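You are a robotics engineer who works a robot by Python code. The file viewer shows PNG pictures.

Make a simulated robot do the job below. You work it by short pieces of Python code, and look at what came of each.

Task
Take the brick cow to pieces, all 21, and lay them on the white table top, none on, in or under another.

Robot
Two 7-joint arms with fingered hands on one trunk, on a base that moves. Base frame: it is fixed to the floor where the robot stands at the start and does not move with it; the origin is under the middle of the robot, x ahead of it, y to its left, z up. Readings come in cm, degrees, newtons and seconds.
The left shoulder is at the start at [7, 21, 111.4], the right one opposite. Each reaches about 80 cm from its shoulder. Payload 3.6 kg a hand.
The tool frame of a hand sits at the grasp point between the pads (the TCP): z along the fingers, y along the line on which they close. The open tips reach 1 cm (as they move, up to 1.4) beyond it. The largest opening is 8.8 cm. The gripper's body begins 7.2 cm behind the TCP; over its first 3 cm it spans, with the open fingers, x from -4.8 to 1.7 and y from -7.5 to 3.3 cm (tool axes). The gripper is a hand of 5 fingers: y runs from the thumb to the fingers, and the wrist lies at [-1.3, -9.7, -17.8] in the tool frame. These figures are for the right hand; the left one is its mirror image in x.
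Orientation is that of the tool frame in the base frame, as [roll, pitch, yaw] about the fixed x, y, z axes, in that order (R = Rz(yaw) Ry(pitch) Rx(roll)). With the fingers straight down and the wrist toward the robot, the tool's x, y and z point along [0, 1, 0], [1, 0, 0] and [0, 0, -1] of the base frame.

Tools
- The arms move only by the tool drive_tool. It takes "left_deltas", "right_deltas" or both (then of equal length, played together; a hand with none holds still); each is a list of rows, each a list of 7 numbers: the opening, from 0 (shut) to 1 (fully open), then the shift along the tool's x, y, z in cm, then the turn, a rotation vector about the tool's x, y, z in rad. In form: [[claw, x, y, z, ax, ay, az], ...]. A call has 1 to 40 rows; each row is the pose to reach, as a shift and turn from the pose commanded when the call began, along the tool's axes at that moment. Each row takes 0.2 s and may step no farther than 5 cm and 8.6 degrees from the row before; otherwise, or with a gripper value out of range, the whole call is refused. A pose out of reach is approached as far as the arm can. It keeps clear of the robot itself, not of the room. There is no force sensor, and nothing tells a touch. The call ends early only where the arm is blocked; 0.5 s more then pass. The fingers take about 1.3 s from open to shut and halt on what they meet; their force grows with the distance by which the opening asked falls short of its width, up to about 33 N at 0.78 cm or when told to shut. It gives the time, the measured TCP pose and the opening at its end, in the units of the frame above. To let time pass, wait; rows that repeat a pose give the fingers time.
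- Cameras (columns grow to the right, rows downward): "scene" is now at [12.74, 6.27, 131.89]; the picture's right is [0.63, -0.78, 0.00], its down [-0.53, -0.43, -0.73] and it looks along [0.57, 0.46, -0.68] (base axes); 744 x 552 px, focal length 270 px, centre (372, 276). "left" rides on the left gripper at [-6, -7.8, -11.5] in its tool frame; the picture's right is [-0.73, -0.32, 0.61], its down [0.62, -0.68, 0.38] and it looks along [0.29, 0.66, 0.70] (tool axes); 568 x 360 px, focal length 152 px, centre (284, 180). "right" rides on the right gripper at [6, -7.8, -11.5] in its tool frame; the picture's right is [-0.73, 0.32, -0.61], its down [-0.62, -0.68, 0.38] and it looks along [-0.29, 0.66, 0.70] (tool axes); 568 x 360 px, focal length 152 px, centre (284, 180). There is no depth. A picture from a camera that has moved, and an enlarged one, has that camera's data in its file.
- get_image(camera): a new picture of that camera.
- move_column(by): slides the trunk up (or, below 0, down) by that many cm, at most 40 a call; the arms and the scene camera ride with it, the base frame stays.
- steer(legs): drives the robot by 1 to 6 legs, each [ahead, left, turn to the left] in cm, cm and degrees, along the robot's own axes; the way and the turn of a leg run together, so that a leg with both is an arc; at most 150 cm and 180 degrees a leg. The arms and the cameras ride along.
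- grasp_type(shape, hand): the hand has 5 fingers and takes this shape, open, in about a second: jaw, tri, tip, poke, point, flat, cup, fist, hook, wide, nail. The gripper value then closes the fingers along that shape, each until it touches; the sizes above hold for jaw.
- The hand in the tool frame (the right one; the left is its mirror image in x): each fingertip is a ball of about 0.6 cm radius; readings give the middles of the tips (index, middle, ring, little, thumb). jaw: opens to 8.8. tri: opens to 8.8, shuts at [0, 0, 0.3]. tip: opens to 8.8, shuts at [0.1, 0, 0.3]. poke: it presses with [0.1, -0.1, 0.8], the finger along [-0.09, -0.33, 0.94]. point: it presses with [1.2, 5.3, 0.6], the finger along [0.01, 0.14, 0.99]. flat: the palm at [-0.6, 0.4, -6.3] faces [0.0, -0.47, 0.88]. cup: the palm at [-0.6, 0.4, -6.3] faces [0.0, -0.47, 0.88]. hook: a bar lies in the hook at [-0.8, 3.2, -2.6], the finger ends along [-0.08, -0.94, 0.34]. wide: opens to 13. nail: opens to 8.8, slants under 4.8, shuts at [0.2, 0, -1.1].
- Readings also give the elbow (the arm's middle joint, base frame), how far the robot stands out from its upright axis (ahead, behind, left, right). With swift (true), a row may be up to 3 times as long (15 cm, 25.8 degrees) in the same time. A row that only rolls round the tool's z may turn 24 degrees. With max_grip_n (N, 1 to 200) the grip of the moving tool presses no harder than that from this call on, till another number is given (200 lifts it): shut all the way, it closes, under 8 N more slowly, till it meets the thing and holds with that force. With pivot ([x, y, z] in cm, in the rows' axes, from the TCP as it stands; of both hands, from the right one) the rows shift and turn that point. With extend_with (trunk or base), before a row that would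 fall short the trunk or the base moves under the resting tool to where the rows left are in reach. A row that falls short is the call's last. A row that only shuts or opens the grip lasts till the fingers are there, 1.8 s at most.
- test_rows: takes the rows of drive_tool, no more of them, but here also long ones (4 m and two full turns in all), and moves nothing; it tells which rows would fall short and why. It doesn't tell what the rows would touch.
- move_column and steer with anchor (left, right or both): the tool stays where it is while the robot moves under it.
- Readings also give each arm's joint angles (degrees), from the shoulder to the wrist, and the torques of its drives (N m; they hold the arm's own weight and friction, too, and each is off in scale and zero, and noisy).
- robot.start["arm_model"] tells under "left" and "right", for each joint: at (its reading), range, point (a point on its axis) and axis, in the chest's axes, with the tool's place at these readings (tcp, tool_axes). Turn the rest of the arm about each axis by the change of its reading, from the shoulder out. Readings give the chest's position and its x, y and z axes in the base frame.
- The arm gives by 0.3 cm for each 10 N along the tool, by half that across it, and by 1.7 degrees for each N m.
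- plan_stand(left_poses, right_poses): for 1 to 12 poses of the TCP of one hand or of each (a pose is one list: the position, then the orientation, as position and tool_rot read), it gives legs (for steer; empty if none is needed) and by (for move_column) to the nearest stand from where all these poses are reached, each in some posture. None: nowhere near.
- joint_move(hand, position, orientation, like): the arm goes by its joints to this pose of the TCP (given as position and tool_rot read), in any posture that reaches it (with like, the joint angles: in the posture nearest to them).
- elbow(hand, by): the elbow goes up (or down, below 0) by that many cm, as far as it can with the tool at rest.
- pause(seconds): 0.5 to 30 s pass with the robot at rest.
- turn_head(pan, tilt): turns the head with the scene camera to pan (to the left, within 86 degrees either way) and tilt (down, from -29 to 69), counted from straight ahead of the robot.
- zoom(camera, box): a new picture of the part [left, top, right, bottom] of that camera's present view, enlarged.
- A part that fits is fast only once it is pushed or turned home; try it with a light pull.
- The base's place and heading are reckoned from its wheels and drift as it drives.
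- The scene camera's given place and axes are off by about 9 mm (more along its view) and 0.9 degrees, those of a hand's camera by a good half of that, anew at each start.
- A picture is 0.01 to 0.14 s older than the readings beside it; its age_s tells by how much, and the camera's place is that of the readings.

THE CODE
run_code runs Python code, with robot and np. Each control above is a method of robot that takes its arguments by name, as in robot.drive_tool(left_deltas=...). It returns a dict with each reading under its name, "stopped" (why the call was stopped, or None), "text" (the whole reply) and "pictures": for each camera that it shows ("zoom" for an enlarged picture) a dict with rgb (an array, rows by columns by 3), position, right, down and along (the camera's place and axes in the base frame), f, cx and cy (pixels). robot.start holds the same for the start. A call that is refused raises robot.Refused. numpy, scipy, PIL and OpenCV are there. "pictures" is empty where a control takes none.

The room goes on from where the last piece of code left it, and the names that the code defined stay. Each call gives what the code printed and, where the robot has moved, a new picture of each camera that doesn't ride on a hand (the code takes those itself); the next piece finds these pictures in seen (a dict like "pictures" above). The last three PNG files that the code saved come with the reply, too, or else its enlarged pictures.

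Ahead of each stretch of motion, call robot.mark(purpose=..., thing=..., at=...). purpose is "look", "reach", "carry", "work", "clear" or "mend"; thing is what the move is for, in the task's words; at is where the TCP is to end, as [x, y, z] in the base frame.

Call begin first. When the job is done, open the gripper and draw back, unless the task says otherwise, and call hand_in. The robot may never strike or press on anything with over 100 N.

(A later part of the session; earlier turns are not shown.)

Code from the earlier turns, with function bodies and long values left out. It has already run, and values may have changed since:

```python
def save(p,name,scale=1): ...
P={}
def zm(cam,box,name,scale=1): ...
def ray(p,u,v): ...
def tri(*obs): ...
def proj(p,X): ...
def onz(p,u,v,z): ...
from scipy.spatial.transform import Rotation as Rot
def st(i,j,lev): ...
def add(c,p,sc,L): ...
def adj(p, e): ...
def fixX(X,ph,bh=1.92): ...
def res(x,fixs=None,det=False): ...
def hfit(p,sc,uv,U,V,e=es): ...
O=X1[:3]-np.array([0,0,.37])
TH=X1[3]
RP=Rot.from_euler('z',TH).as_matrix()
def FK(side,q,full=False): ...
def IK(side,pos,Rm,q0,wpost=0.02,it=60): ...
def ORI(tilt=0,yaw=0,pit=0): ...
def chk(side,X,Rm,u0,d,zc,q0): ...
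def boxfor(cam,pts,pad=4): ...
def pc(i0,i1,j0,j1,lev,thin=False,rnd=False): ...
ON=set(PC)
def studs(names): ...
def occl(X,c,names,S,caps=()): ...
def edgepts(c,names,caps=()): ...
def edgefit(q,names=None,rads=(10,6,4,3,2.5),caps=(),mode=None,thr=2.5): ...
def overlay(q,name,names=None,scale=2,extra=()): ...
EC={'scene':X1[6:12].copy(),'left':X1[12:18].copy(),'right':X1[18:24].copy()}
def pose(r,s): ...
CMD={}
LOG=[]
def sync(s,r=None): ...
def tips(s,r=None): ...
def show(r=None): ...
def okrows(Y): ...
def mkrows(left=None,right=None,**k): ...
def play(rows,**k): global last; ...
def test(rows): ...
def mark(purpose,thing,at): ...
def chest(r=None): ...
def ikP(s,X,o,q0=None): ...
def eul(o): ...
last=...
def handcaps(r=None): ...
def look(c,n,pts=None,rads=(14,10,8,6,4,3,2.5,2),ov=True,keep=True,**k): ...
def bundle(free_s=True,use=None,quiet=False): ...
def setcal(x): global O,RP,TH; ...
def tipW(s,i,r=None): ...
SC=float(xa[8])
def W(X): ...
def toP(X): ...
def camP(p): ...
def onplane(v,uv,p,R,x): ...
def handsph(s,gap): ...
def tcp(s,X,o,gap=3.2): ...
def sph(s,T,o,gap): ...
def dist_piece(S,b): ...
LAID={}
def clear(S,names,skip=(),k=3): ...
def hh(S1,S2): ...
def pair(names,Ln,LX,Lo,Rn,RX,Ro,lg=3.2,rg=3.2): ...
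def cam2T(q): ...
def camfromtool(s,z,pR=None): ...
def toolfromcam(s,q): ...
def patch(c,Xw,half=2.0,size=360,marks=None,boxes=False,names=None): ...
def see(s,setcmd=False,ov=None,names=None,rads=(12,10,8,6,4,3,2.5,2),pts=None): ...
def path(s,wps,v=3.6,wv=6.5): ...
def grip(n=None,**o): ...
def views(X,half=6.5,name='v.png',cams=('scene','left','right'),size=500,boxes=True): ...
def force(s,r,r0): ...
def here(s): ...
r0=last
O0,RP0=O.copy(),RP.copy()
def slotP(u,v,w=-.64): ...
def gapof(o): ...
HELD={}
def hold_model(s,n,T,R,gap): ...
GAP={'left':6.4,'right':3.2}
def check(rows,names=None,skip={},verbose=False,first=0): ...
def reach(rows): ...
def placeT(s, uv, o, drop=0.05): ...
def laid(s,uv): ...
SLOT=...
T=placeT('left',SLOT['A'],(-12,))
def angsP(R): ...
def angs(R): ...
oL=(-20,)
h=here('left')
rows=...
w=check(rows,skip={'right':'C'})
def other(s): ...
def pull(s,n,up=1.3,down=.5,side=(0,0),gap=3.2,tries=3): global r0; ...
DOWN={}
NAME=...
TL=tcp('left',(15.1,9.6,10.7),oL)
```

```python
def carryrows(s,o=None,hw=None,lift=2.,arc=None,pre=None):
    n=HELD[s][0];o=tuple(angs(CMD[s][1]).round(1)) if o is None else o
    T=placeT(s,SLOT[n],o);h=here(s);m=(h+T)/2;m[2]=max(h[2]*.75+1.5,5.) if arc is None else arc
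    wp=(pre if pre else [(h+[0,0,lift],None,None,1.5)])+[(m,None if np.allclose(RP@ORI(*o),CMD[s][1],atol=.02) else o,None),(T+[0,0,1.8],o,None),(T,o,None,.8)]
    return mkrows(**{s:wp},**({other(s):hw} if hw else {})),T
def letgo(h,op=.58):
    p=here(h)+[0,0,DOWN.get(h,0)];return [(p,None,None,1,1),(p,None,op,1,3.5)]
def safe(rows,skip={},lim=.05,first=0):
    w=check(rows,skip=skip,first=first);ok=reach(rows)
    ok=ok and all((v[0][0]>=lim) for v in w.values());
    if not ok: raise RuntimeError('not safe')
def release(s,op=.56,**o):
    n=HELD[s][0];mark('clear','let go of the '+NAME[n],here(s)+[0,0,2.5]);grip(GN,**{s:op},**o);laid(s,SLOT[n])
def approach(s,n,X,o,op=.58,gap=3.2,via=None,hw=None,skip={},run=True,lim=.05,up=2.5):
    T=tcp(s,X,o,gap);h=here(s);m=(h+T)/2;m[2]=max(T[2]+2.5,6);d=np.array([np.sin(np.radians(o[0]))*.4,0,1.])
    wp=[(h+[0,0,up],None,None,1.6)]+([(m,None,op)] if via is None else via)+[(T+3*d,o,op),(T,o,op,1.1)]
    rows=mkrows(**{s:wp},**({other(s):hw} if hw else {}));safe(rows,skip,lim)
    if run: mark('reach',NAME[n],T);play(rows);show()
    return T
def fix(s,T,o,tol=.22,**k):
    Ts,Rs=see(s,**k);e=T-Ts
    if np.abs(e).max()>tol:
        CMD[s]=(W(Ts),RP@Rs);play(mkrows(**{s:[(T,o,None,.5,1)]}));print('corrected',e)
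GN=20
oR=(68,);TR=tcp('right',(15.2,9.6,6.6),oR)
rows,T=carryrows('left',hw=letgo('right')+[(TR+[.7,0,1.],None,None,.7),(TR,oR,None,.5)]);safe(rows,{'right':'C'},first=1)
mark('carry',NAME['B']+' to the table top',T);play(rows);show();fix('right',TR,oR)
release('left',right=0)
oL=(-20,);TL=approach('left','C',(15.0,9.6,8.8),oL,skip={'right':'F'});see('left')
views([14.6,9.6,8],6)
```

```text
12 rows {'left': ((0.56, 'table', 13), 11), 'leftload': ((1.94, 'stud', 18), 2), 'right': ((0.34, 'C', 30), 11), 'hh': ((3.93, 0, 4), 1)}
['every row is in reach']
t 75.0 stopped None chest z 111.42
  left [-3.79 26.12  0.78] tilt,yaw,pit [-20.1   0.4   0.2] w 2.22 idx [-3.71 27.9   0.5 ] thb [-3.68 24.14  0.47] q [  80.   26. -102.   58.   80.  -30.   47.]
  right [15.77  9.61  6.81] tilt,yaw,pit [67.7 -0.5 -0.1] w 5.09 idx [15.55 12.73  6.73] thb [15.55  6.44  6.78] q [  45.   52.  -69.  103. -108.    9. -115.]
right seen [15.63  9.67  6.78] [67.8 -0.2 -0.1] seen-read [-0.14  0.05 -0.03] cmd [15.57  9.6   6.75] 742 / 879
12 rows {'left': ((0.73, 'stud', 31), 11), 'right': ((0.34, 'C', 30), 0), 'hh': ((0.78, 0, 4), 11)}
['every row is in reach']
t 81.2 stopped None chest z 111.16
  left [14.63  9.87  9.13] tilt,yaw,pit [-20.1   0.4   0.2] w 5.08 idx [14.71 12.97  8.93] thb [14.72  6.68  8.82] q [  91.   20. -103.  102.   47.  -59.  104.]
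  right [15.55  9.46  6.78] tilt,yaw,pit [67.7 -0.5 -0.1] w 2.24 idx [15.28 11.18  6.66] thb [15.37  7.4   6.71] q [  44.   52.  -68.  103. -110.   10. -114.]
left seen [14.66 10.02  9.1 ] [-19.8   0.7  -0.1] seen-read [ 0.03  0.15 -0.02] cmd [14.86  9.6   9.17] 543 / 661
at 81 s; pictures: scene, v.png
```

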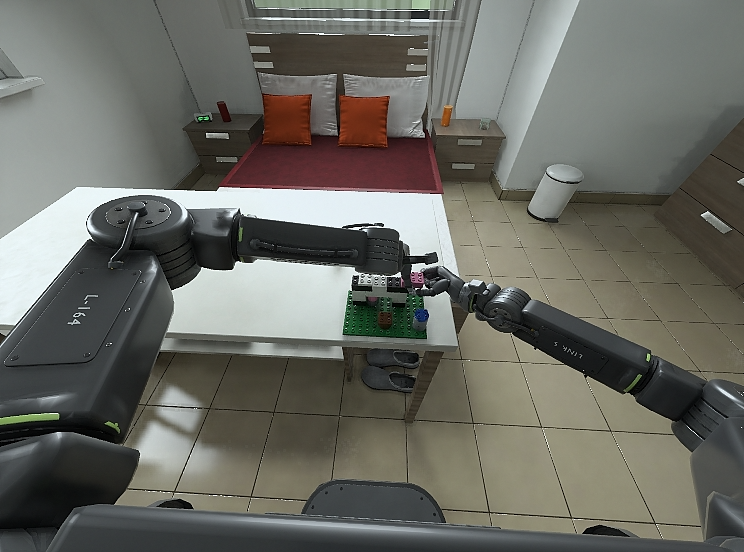

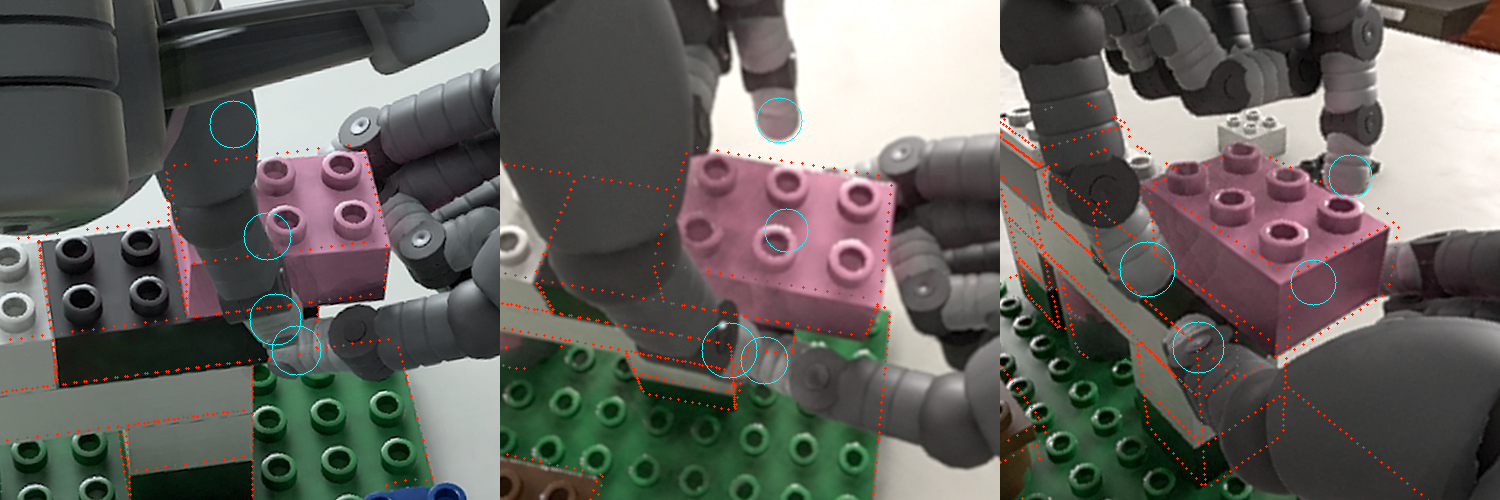

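```python
fix('left',TL,oL);grip(20,left=0);show()
pull('left','C',up=1.3,down=.5)
views([14.6,9.6,8],6)
```

```text
left seen [14.65 10.02  9.1 ] [-19.8   0.7  -0.1] seen-read [ 0.03  0.15 -0.03] cmd [14.86  9.6   9.17] 547 / 660
corrected [ 0.21 -0.42  0.07]
t 83.7 stopped None chest z 111.16
  left [14.81  9.4   9.24] tilt,yaw,pit [-20.  -0.  -0.] w 2.45 idx [14.96 11.38  8.95] thb [14.86  7.45  9.04] q [  91.   20. -103.  102.   47.  -59.  104.]
  right [15.55  9.45  6.78] tilt,yaw,pit [67.7 -0.5 -0.1] w 2.24 idx [15.28 11.17  6.66] thb [15.37  7.39  6.71] q [  44.   52.  -68.  103. -110.   10. -114.]
pull 0 F [ 0.39  1.64 -0.85] holder [-1.44 -0.23 -6.78] lag [-0.1   0.28 -0.2 ] w 2.39
t 85.4 stopped None chest z 111.26
  left [14.97  9.32 10.67] tilt,yaw,pit [-20.   -0.1   0.1] w 2.39 idx [14.98 11.18 10.28] thb [15.1   7.41 10.51] q [  92.   20. -103.  103.   49.  -60.  104.]
  right [15.62  9.55  6.62] tilt,yaw,pit [68.1 -0.4  0.1] w 2.31 idx [15.35 11.28  6.51] thb [15.42  7.45  6.59] q [  45.   52.  -69.  103. -108.    8. -116.]
at 85 s; pictures: scene, v.png
```

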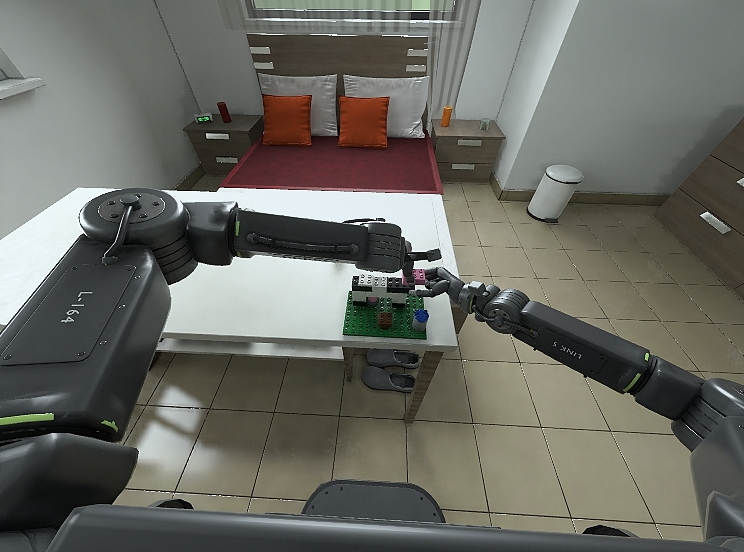

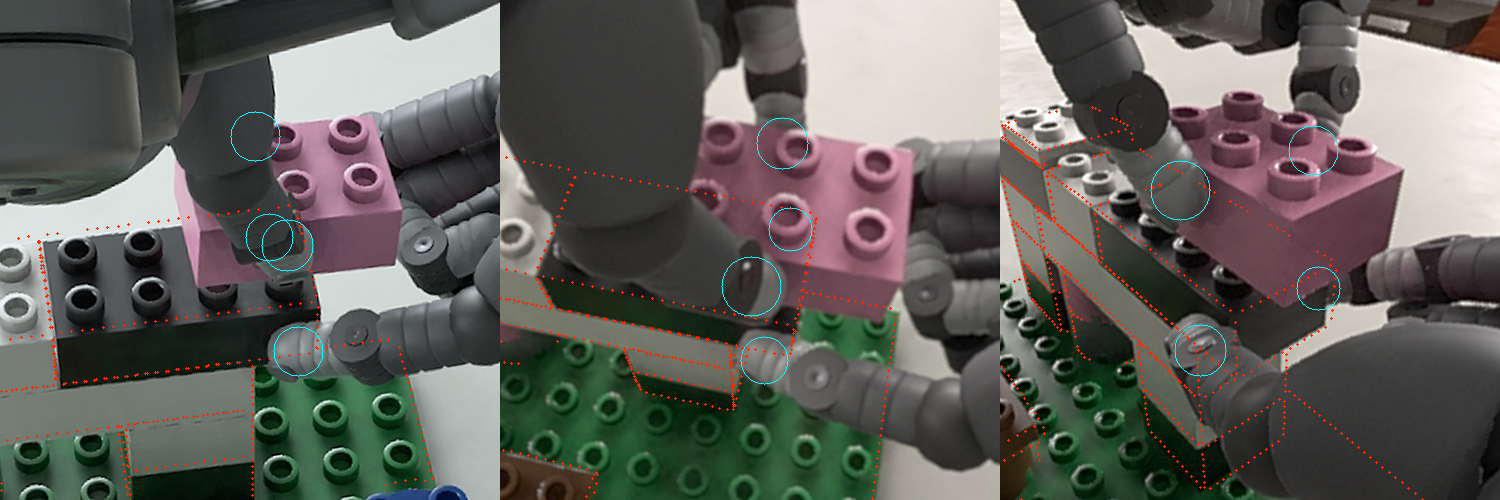

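```python
def reloc(hands=('left','right'),names=None):
    global O,TH,RP
    ds=[];cen=np.array([9.6,7,0])
    for s in hands:
        T,R=see(s,names=names);p,Rb=pose(last,s);M=Rb@R.T;yaw=np.arctan2(M[1,0]-M[0,1],M[0,0]+M[1,1]);Rn=Rot.from_euler('z',yaw).as_matrix()
        ds.append(np.r_[(p+SC*Rn@(cen-T))[:2],yaw])
    d=np.mean(ds,0);old={n:W((b['lo']+b['hi'])/2) for n,b in LAID.items()}
    TH=d[2];RP=Rot.from_euler('z',TH).as_matrix();O=np.r_[d[:2],O[2]]-SC*RP@cen
    for n,b in LAID.items(): sh=toP(old[n])-(b['lo']+b['hi'])/2;b['lo']=b['lo']+sh;b['hi']=b['hi']+sh
    print('plate moved from start',(W(cen)-(O0+SC*RP0@cen))@RP0,round(np.degrees(TH-np.arctan2(RP0[1,0],RP0[0,0])),2))
def approach(s,n,X,o,op=.58,gap=3.2,via=None,hw=None,skip={},lim=.05,up=2.5,pre=1.7):
    T=tcp(s,X,o,gap);h=here(s);m=(h+T)/2;m[2]=max(T[2]+2.5,6);d=np.array([np.sin(np.radians(o[0]))*.4,0,1.])
    wp=[(h+[0,0,up],None,None,1.6)]+([(m,None,op)] if via is None else via)+[(T+(pre+1.8)*d,o,op),(T+pre*d,o,op,1.8)]
    rows=mkrows(**{s:wp},**({other(s):hw} if hw else {}));safe(rows,skip,lim)
    mark('reach',NAME[n],T);play(rows)
    return T
def settle(s,T,o,skip={},lim=.0):
    see(s,True);rows=mkrows(**{s:[(T,o,None,.8)]});w=check(rows,skip=skip)
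    if min(v[0][0] for v in w.values())<lim: raise RuntimeError('tight')
    play(rows)
reloc()
oR=(68,);TR=tcp('right',(13.65,9.6,4.65),oR)
rows,T=carryrows('left',hw=letgo('right',.54)+[(TR+[1.6,0,.6],None,None,.8),(TR,oR,None,.6)]);safe(rows,{'right':'F'},first=1)
mark('carry',NAME['C']+' to the table top',T);play(rows);show();fix('right',TR,oR)
release('left',right=0)
oL=(-20,);TL=approach('left','F',(13.0,9.6,6.9),oL,skip={'right':'H'});settle('left',TL,oL,{'right':'H'})
grip(25,left=0);show()
views([12.6,9.6,6],6)
```

```text
left seen [14.92  9.41 10.55] [-19.7   0.3   0.1] seen-read [-0.04  0.1  -0.12] cmd [14.86  9.6  10.47] 638 / 811
right seen [15.61  9.73  6.58] [67.9  0.   0.1] seen-read [-0.01  0.18 -0.04] cmd [15.57  9.6   6.25] 708 / 823
plate moved from start [ 0.   -0.09  0.  ] -0.45
13 rows {'left': ((0.61, 'table', 13), 12), 'leftload': ((1.61, 'D', 0), 3), 'right': ((0.4, 'F', 30), 12), 'hh': ((3.85, 0, 5), 1)}
['every row is in reach']
t 89.1 stopped None chest z 111.37
  left [-10.71  25.69   1.06] tilt,yaw,pit [-20.1   0.2   0.2] w 2.39 idx [-10.7   27.56   0.68] thb [-10.64  23.8    0.83] q [  79.   33. -101.   58.   91.  -29.   31.]
  right [14.06  9.52  4.74] tilt,yaw,pit [67.8 -0.4 -0.2] w 4.7 idx [13.83 12.44  4.59] thb [13.86  6.42  4.69] q [  39.   47.  -64.  101. -116.   10. -113.]
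right seen [14.09  9.59  4.83] [67.7 -0.4 -0.2] seen-read [0.03 0.07 0.09] cmd [14.02  9.6   4.8 ] 706 / 827
11 rows {'left': ((0.64, 'laidC', 0), 0), 'right': ((0.39, 'L', 13), 0), 'hh': ((2.6, 0, 4), 10)}
['every row is in reach']
left seen [12.72  9.5   8.91] [-19.3  -0.6  -0.2] seen-read [ 0.06  0.02 -0.25] cmd [12.63  9.6   8.97] 465 / 600
3 rows {'left': ((0.61, 'stud', 45), 2), 'right': ((0.39, 'L', 13), 0), 'hh': ((1.09, 0, 3), 2)}
t 97.0 stopped None chest z 111.66
  left [12.83  9.56  7.32] tilt,yaw,pit [-20.8   0.2   0.3] w 2.55 idx [12.98 11.43  7.05] thb [12.87  7.55  7.13] q [  89.   24. -105.  104.   43.  -56.  106.]
  right [14.11  9.52  4.72] tilt,yaw,pit [67.8 -0.4 -0.1] w 2.44 idx [13.79 11.31  4.89] thb [13.79  7.59  4.9 ] q [  39.   47.  -64.  101. -116.   10. -113.]
at 97 s; pictures: scene, v.png
```

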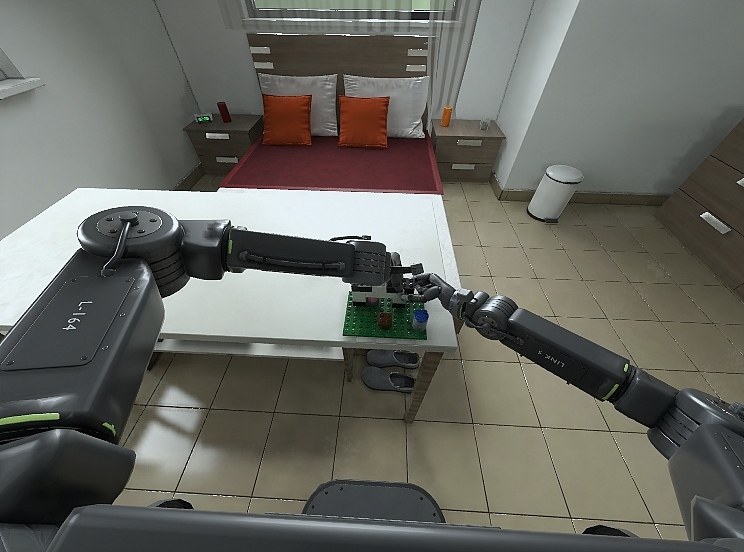

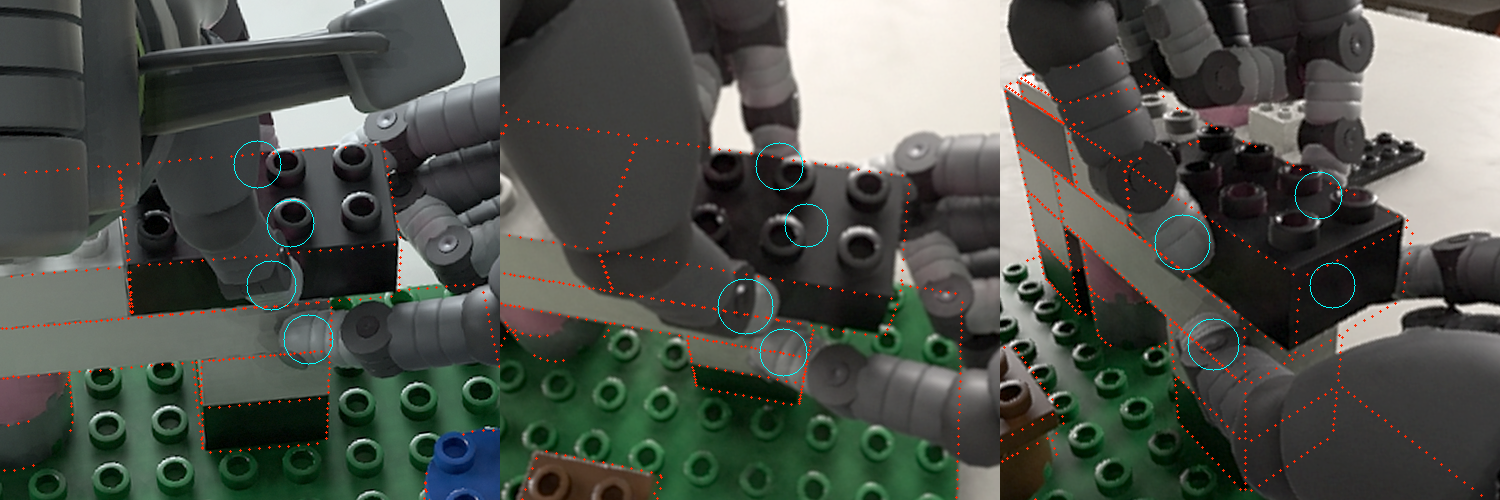

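```python
pull('left','F',up=1.4,down=.6)
views([11.6,9.6,6],7)
```

```text
pull 0 F [-0.33  0.5  -0.82] holder [-0.63  1.32 -7.09] lag [-0.06 -0.01 -0.05] w 2.0
t 99.5 stopped None chest z 111.57
  left [12.92  9.61  8.72] tilt,yaw,pit [-20.9   0.2   0.3] w 2.0 idx [13.   11.25  8.44] thb [13.18  7.8   8.63] q [  90.   24. -105.  104.   45.  -56.  105.]
  right [14.11  9.49  4.36] tilt,yaw,pit [68.  -0.6  0.2] w 2.33 idx [13.75 11.25  4.41] thb [13.78  7.55  4.57] q [  40.   47.  -65.  100. -115.    9. -114.]
at 99 s; pictures: scene, v.png
```

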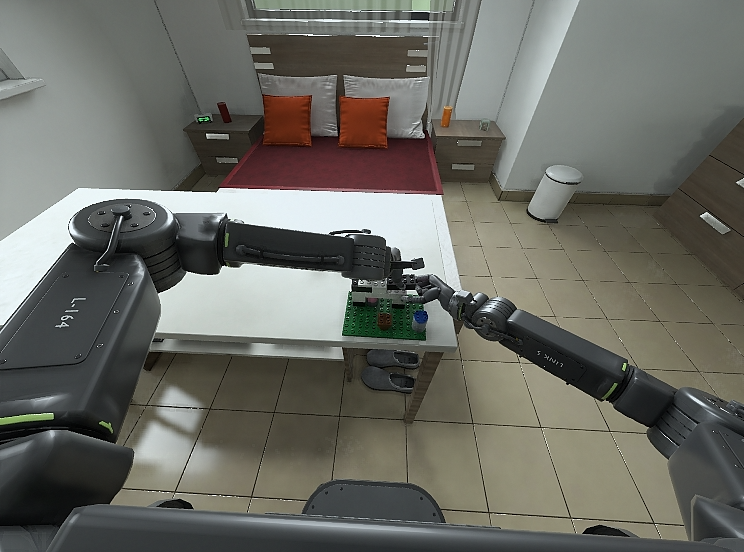

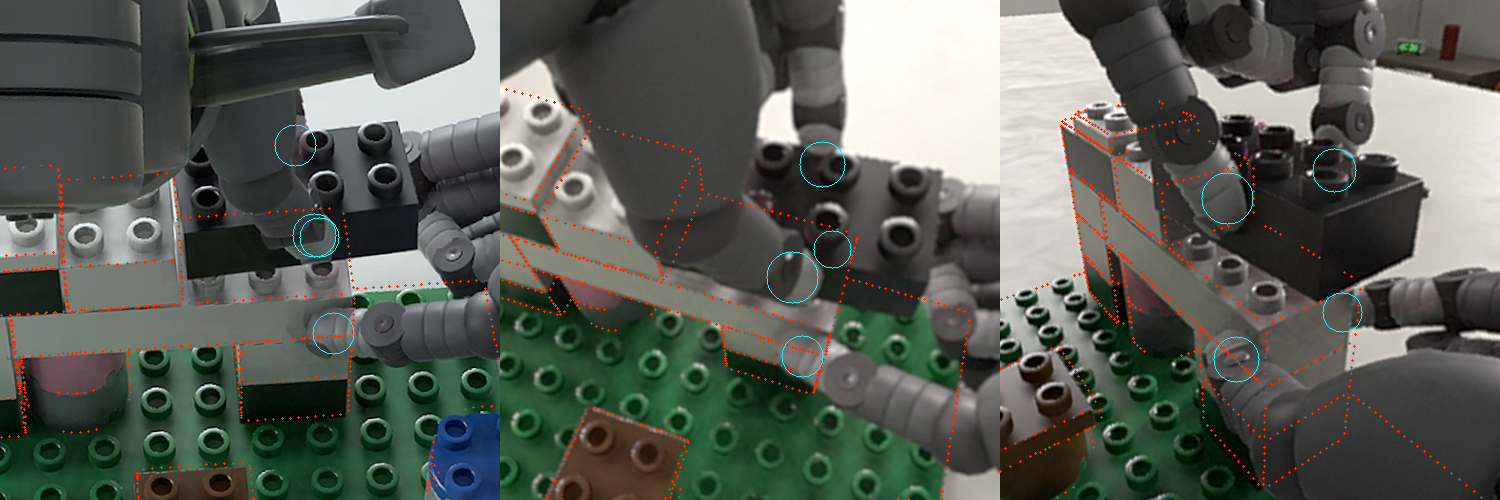

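```python
reloc()
pair(sorted(ON),'E',(8.5,9.6,6.95),(-16,),'H',(11.2,9.6,6.7),(50,),rg=0)
oR=(50,);TR=tcp('right',(11.2,9.6,6.65),oR,0);GAP['right']=3.2;hr=here('right')+[0,0,DOWN['right']]
rows,T=carryrows('left',hw=letgo('right',.54)+[(hr+[1.0,0,2.6],(62,),None,1.2),(TR+[.6,0,1.6],(53,),None,1.4),(TR+[0,0,.8],oR,None,1)]);safe(rows,{'right':'H'},first=1)
mark('carry',NAME['F']+' to the table top',T);play(rows);show()
GAP['right']=0;release('left',right=0);show();print(last['right_fingertips'])
see('right',True)
views([11.6,9.6,6],5)
```

```text
left seen [12.92  9.68  8.65] [-20.8   0.9   0. ] seen-read [-0.    0.07 -0.07] cmd [12.86  9.6   8.67] 536 / 700
right seen [14.16  9.66  4.46] [67.9  0.2  0. ] seen-read [0.05 0.17 0.11] cmd [14.02  9.6   4.2 ] 633 / 720
plate moved from start [-0.05 -0.16  0.  ] -1.14
E (8.5, 9.6, 6.95) (-16,) [(0.21, 'stud', 45), (0.47, 'E', 3), (0.49, 'D', 46)] | H (11.2, 9.6, 6.7) (50,) [(-0.01, 'stud', 13), (0.76, 'H', 46), (0.92, 'E', 13)] | hands (1.81, 13, 13)
14 rows {'left': ((0.33, 'stud', 13), 3), 'leftload': ((0.08, 'D', 0), 3), 'right': ((0.86, 'L', 13), 1), 'hh': ((4.21, 0, 4), 1)}
['every row is in reach']
t 103.5 stopped None chest z 111.43
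  left [-18.51  25.41   0.74] tilt,yaw,pit [-21.    0.9   0.5] w 1.96 idx [-18.38  26.89   0.49] thb [-16.93  23.94   1.34] q [ 76.  38. -95.  50. 108. -32.   8.]
  right [11.37  9.61  7.55] tilt,yaw,pit [50.1 -0.6 -0.2] w 4.88 idx [11.05 12.68  7.29] thb [11.1   6.4   7.36] q [  42.   41.  -56.  110. -139.   41.  -99.]
t 106.5 stopped None chest z 111.33
  left [-18.42  25.49   0.85] tilt,yaw,pit [-20.9   1.    0.4] w 4.85 idx [-18.37  28.48   0.59] thb [-18.28  22.43   0.58] q [ 76.  38. -96.  50. 107. -32.   9.]
  right [11.38  9.63  7.53] tilt,yaw,pit [50.1 -0.6 -0.2] w 0.01 idx [11.19  8.85  7.83] thb [11.68 10.04  7.2 ] q [  42.   41.  -56.  110. -139.   41.  -99.]
[[0.35, -0.78, -0.05], [-0.71, -0.14, -4.52], [-2.11, -0.54, -5.18], [-2.93, -0.56, -5.7], [-0.44, 0.41, -0.02]]
right seen [11.12  8.96  8.15] [47.3 -2.2  3. ] seen-read [-0.26 -0.66  0.63] cmd [11.43  9.6   7.64] 182 / 975
at 107 s; pictures: scene, v.png
```

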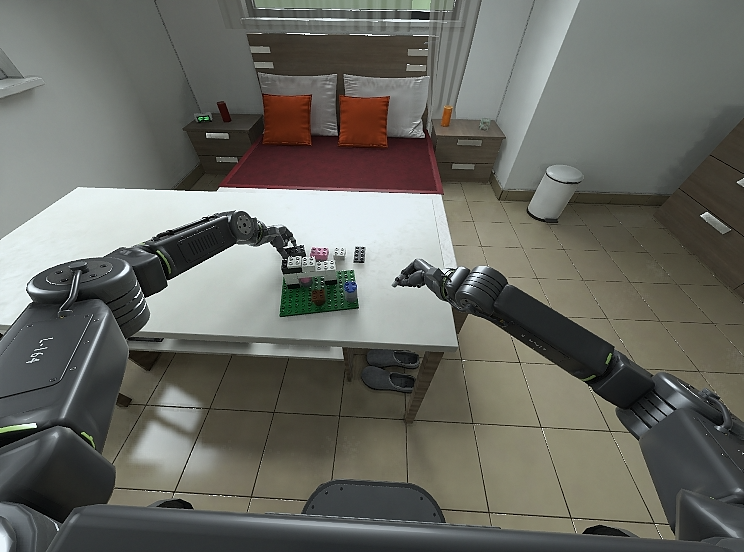

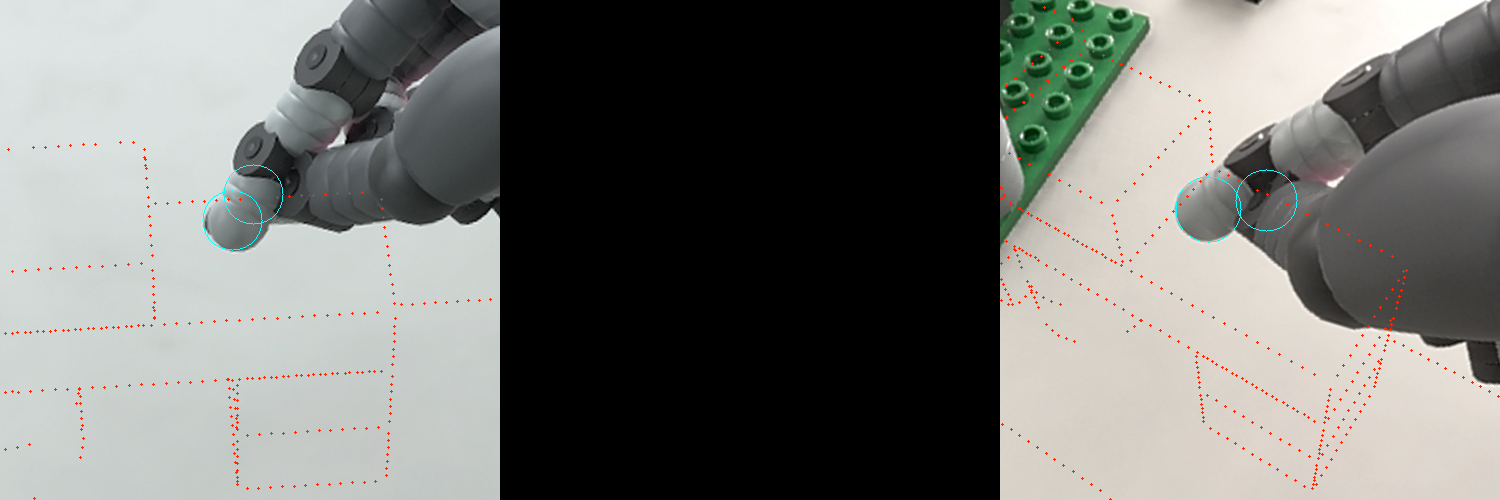

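```python
zm('scene',[265,225,385,325],'m1',1.6)
r=robot.get_image(camera='left');save(r['pictures']['left'],'left.png',2)
r=robot.get_image(camera='right');save(r['pictures']['right'],'right.png',2)
```

```text
m1 {'position': [22.51, 13.4, 130.95], 'right': [0.4094, -0.9124, 0.0002], 'down': [-0.6788, -0.3047, -0.6681], 'along': [0.6096, 0.2734, -0.744], 'f': 1490.7, 'cx': 631.4, 'cy': 281.5, 'age_s': 0.029, 'rgb': (552, 744, 3)}
at 107 s; pictures: m1.png, left.png, right.png
```

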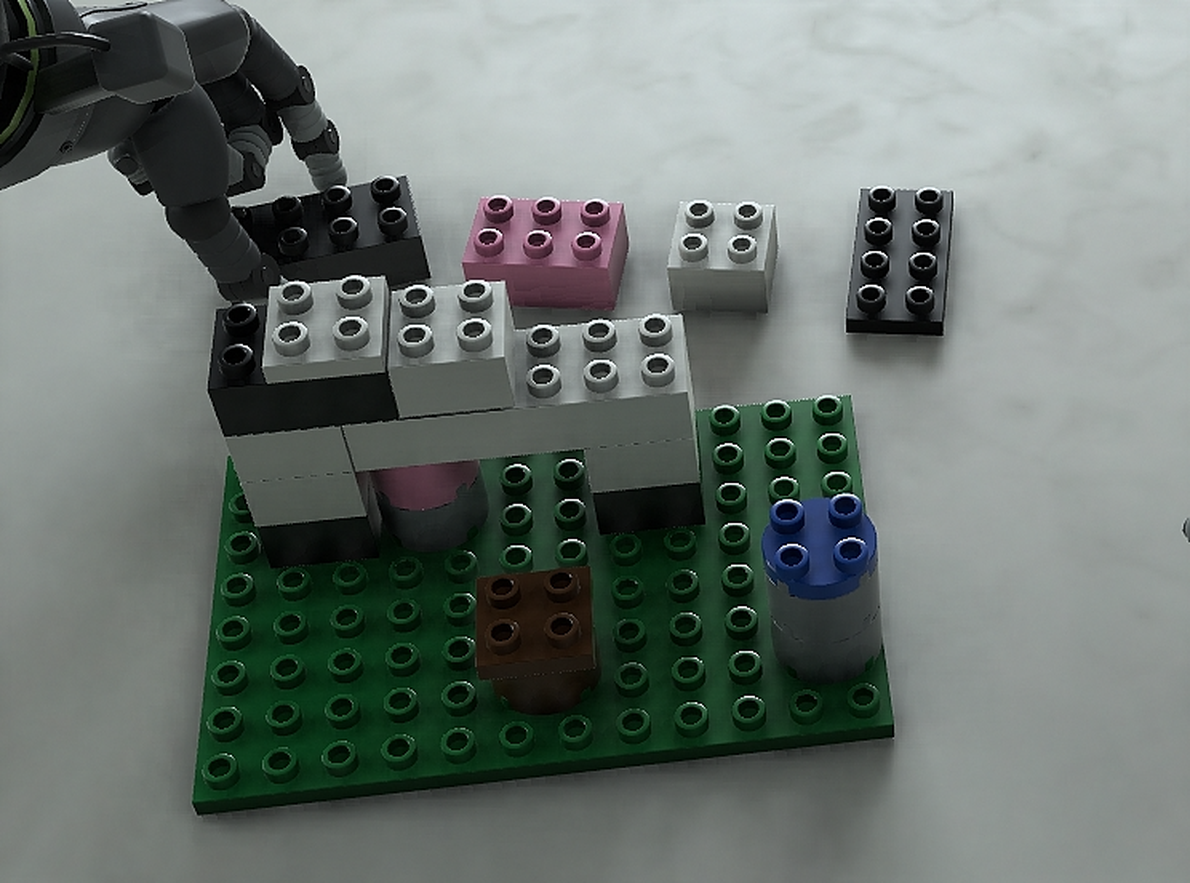

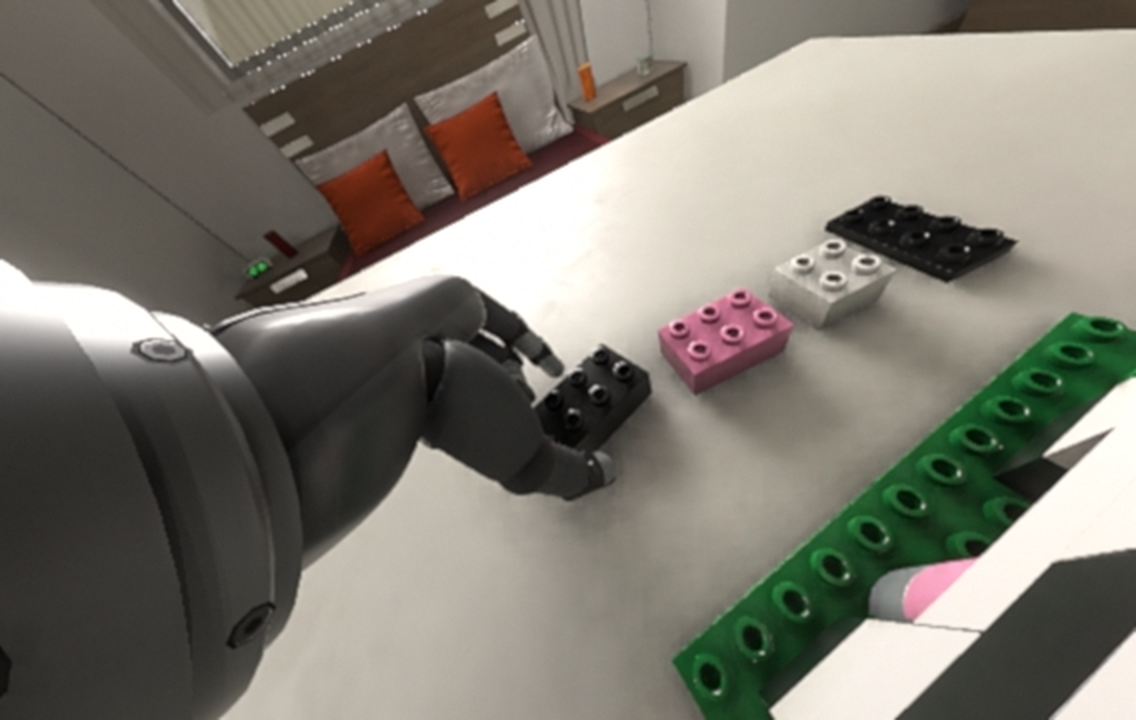

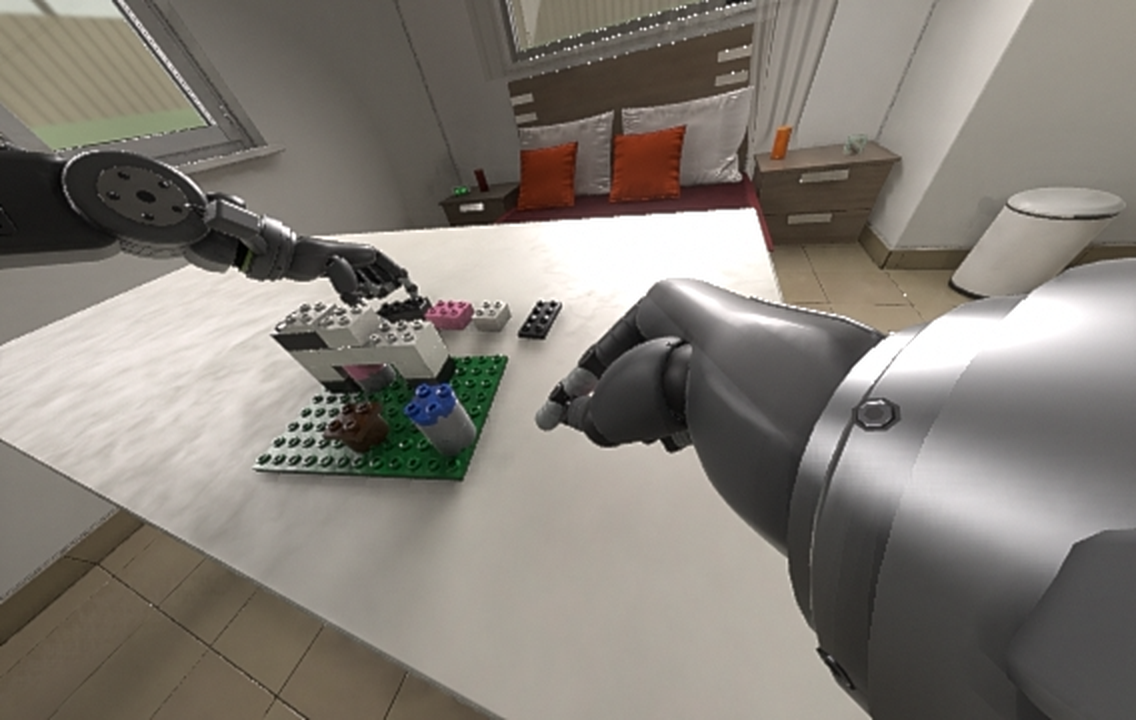

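```python
def setplate(o_xy,th):
    global O,TH,RP
    old={n:W((b['lo']+b['hi'])/2) for n,b in LAID.items()}
    TH=th;RP=Rot.from_euler('z',TH).as_matrix();O=np.r_[o_xy[:2],O[2]]
    for n,b in LAID.items(): sh=toP(old[n])-(b['lo']+b['hi'])/2;b['lo']=b['lo']+sh;b['hi']=b['hi']+sh
sync('right')
q=adj(P['m1'],EC['scene']);NL=onz(q,193/1.6,803/1.6,O[2]);NR=onz(q,893/1.6,726/1.6,O[2]);print(toP(NL),toP(NR),np.linalg.norm(NR-NL))
setplate(NL,np.arctan2(*(NR-NL)[[1,0]]))
reloc(('right',));see('right',ov='o.png');show()
print(LOG[-2]['left_fingertips'])
print('forces at the end of the carry',LOG[-2]['stopped'])
```

```text
[-15.61   3.68   0.  ] [3.05 7.63 0.  ] 18.948583862559264
right seen [27.81  0.12  7.51] [ 50.1 -12.4  -0. ] seen-read [ 0.17 -0.11 -0.02] cmd [27.64  0.23  7.53] 964 / 1085
plate moved from start [-17.27   5.78   0.  ] 10.68
right seen [27.81  0.12  7.51] [ 50.1 -12.4  -0. ] seen-read [ 0.   -0.01 -0.02] cmd [27.81  0.12  7.53] 968 / 1084
t 106.5 stopped None chest z 111.33
  left [ 1.89 21.75  0.85] tilt,yaw,pit [-20.9 -10.8   0.4] w 4.85 idx [ 2.55 24.67  0.59] thb [ 1.4  18.73  0.58] q [ 76.  38. -96.  50. 107. -32.   9.]
  right [27.81  0.12  7.53] tilt,yaw,pit [ 50.1 -12.4  -0.2] w 0.01 idx [27.46 -0.6   7.83] thb [28.19  0.46  7.2 ] q [  42.   41.  -56.  110. -139.   41.  -99.]
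[[-0.05, 1.46, 0.3], [0.66, -0.17, -4.88], [2.12, -0.31, -5.47], [3.03, -0.45, -5.92], [-1.66, -1.48, -0.01]]
forces at the end of the carry None
at 107 s; pictures: o.png
```

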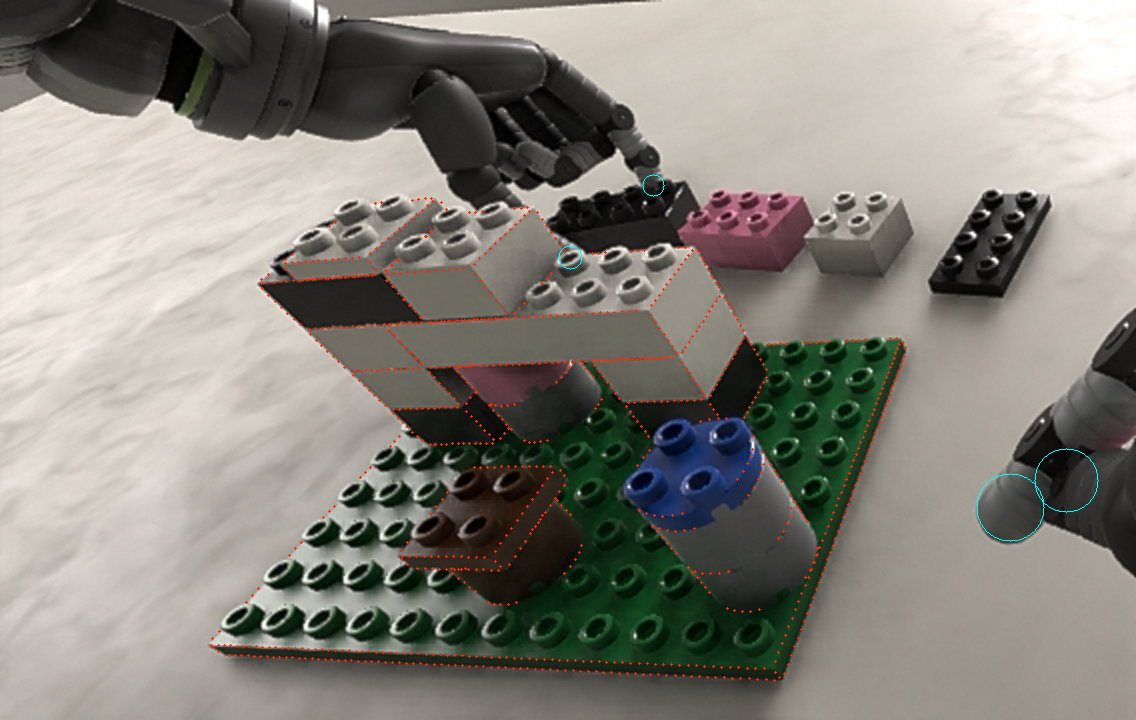

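```python
see('right',True);sync('left')
oR=(60,);TR=tcp('right',(13.4,9.6,4.75),oR);hl=here('left');GAP['right']=0
rows=mkrows(right=[((23,7.5,8.5),None,.56),(TR+[3.5,0,1.8],oR,None,2.5),(TR,oR,None,1.1)],left=[(hl+[0,0,3],None,None,1.5),(hl+[2,-3,13],None,None,3)])
safe(rows,lim=.15)
mark('mend','take hold of the cow to slide it back',TR);play(rows);show();fix('right',TR,oR,tol=.3)
GAP['right']=3.2;grip(20,right=0);show()
```

```text
right seen [27.81  0.12  7.52] [ 50.  -12.4  -0. ] seen-read [ 0.01 -0.01 -0.01] cmd [27.81  0.12  7.53] 965 / 1084
9 rows {'left': ((0.59, 'laidF', 0), 0), 'right': ((0.81, 'H', 0), 7), 'hh': ((12.34, 13, 0), 7)}
['every row is in reach']
t 109.6 stopped None chest z 111.61
  left [ 3.76 18.57 13.82] tilt,yaw,pit [-21.  -10.8   0.3] w 4.89 idx [ 4.43 21.49 13.55] thb [ 3.27 15.55 13.55] q [  96.   47. -105.   74.   96.  -39.   33.]
  right [13.82  9.55  4.95] tilt,yaw,pit [59.8  0.  -0.3] w 4.8 idx [13.55 12.53  4.84] thb [13.7   6.42  4.76] q [  53.   12.  -66.   68. -103.   25. -137.]
right seen [13.76  9.52  5.  ] [59.8  0.  -0.3] seen-read [-0.06 -0.03  0.05] cmd [13.74  9.6   4.95] 683 / 804
t 111.6 stopped None chest z 111.61
  left [ 3.75 18.61 13.81] tilt,yaw,pit [-21.  -10.8   0.3] w 4.89 idx [ 4.42 21.53 13.54] thb [ 3.26 15.59 13.53] q [  95.   47. -105.   74.   96.  -39.   32.]
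  right [13.81  9.55  4.98] tilt,yaw,pit [59.8  0.1 -0.2] w 2.46 idx [13.53 11.35  4.84] thb [13.61  7.53  4.83] q [  53.   12.  -66.   68. -103.   25. -137.]
at 112 s; pictures: scene, 283_zoom.png, 287_zoom.png
```

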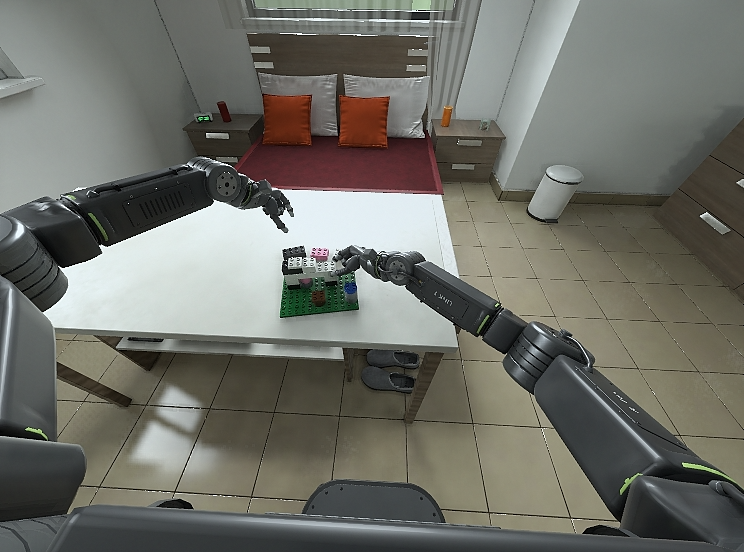

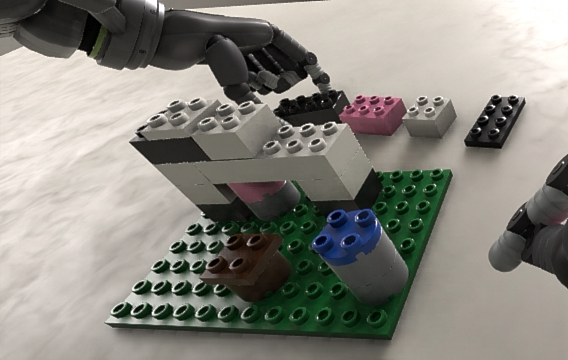

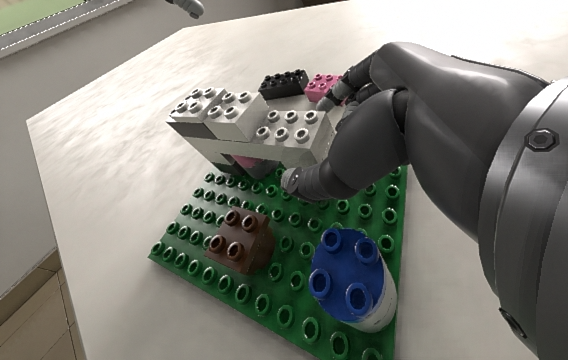

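```python
hr=here('right');TH0=np.arctan2(RP0[1,0],RP0[0,0])
setplate(O0+RP0@[0,.7,0],TH0);h=here('right');print(h,hr,angs(CMD['right'][1]))
rows=mkrows(right=[([(h[0]+hr[0])/2,hr[1]+1.6,hr[2]],(60,2),None,1.6),(hr,(60,0),None,1.4)],left=[((6.5,9.6,14.5),(-16,),None)])
print(len(rows['right']));reach(rows)
mark('mend','slide the cow back to its place',hr);play(rows);show();reloc(('right',));see('left',ov='o.png')
```

```text
[-4.2  15.43  4.95] [13.74  9.6   4.95] [60.   10.68 -0.  ]
13
['every row is in reach']
t 115.5 stopped None chest z 111.17
  left [ 6.47  9.39 14.42] tilt,yaw,pit [-16.  -0.   0.] w 4.89 idx [ 6.55 12.38 14.13] thb [ 6.53  6.33 14.16] q [ 104.   32. -109.  109.   59.  -56.   96.]
  right [13.9   9.68  5.02] tilt,yaw,pit [59.9  0.4 -0.4] w 2.45 idx [13.6  11.47  4.87] thb [13.76  7.72  4.79] q [  39.   45.  -58.  102. -120.   23. -114.]
right seen [13.7   9.66  5.09] [59.8  0.6 -0.4] seen-read [-0.19 -0.01  0.07] cmd [13.74  9.6   4.95] 691 / 800
plate moved from start [0.18 0.72 0.  ] -0.16
left seen [ 6.42  9.35 14.43] [-15.5   0.1   0.2] seen-read [ 0.14 -0.01  0.01] cmd [ 6.31  9.57 14.5 ] 629 / 783
at 115 s; pictures: scene, o.png
```

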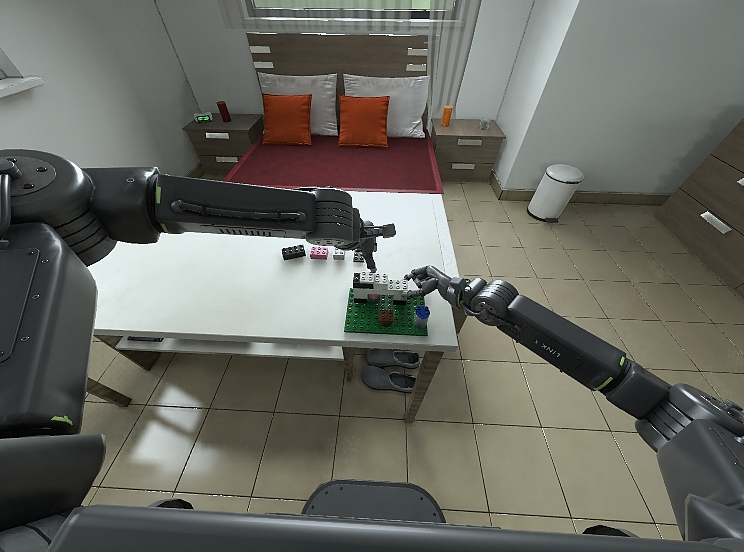

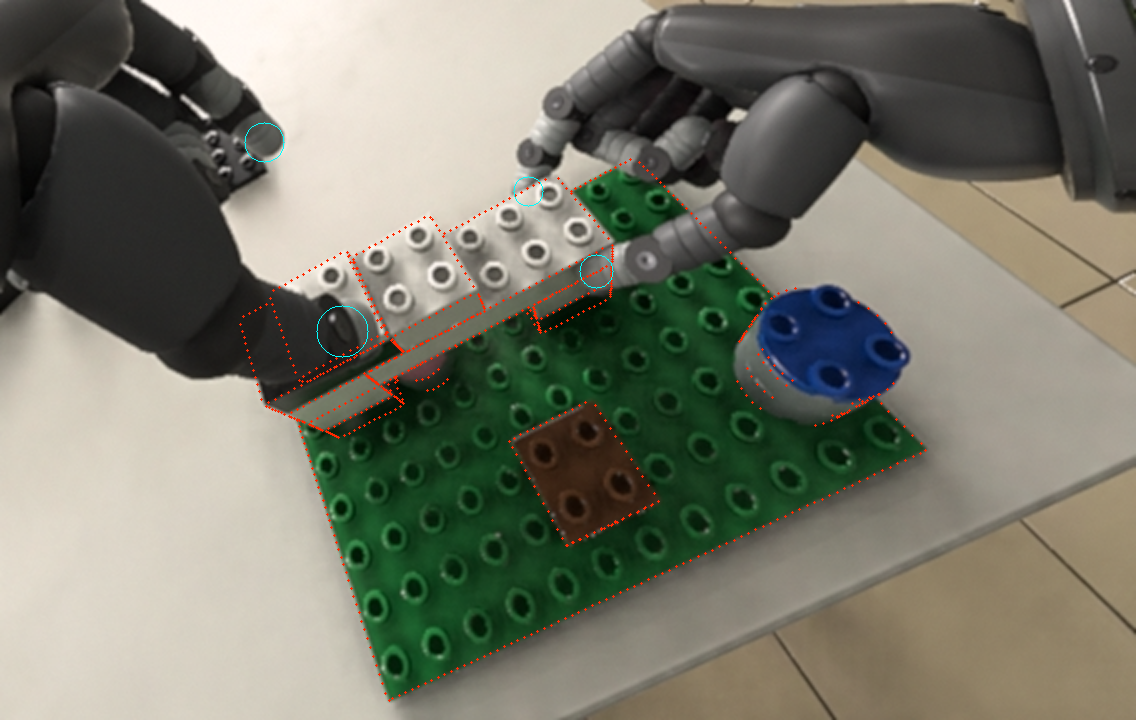

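```python
def presstcp(s,X,o,op):
    S=handsph(s,gapof(op));return np.array(X,float)-ORI(*o)@S[0,:3]
see('left',True);hr=here('right');oR=(50,);TR=presstcp('right',(11.2,9.6,6.34),oR,.56);oL=(-16,);TL=tcp('left',(8.5,9.6,6.95),oL)
rows=mkrows(right=[(hr,None,.56,1,3.5),(hr+[.3,0,2.8],None,None,1.4),(TR+[.5,.4,1.7],oR,None,1.4),(TR+[0,0,.5],oR,None,.8)],left=[(TL+[-.2,0,1.9],oL,None,1.)])
safe(rows,{'right':'H'},lim=.2)
mark('reach','press on the body; white back brick',TL);play(rows);show()
see('right',True);see('left',True);rp=last
rows=mkrows(right=[(TR-[0,0,.6],oR,None,.3)],left=[(TL,oL,None,.6)]);check(rows,skip={'right':'H'});play(rows);show();print('press',force('right',last,rp))
views([10,9.6,6.5],5.5)
```

```text
left seen [ 6.41  9.34 14.44] [-15.5   0.1   0.2] seen-read [ 0.13 -0.02  0.01] cmd [ 6.31  9.57 14.5 ] 628 / 783
10 rows {'left': ((1.22, 'E', 0), 9), 'right': ((0.39, 'stud', 0), 9), 'hh': ((3.22, 13, 13), 8)}
['every row is in reach']
t 118.0 stopped None chest z 111.17
  left [8.24 9.58 9.14] tilt,yaw,pit [-16.5   0.1  -0.2] w 4.89 idx [ 8.32 12.56  8.84] thb [8.31 6.52 8.88] q [  97.   28. -110.  106.   51.  -55.  101.]
  right [11.59  6.6   7.19] tilt,yaw,pit [49.9  0.5 -0.1] w 4.87 idx [11.35  9.61  7.03] thb [11.48  3.34  7.03] q [  39.   43.  -56.  114. -138.   41. -100.]
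right seen [11.7   6.65  7.28] [50.   0.4 -0. ] seen-read [0.11 0.05 0.09] cmd [11.52  6.61  7.11] 623 / 701
left seen [8.18 9.83 9.09] [-16.4   0.   -1. ] seen-read [-0.06  0.25 -0.04] cmd [8.19 9.6  9.23] 426 / 545
5 rows {'left': ((0.21, 'stud', 45), 4), 'right': ((-0.39, 'stud', 2), 4), 'hh': ((2.94, 13, 13), 4)}
t 119.3 stopped None chest z 111.43
  left [8.38 9.34 7.6 ] tilt,yaw,pit [-16.3  -0.    0.6] w 4.89 idx [ 8.47 12.33  7.34] thb [8.45 6.28 7.3 ] q [  95.   27. -112.  106.   47.  -54.  104.]
  right [11.56  6.4   6.4 ] tilt,yaw,pit [50.2 -0.2  0.6] w 4.83 idx [11.27  9.39  6.38] thb [11.41  3.14  6.2 ] q [  38.   43.  -55.  113. -141.   40. -100.]
press [-1.97 -0.65 -9.34]
at 119 s; pictures: scene, v.png
```

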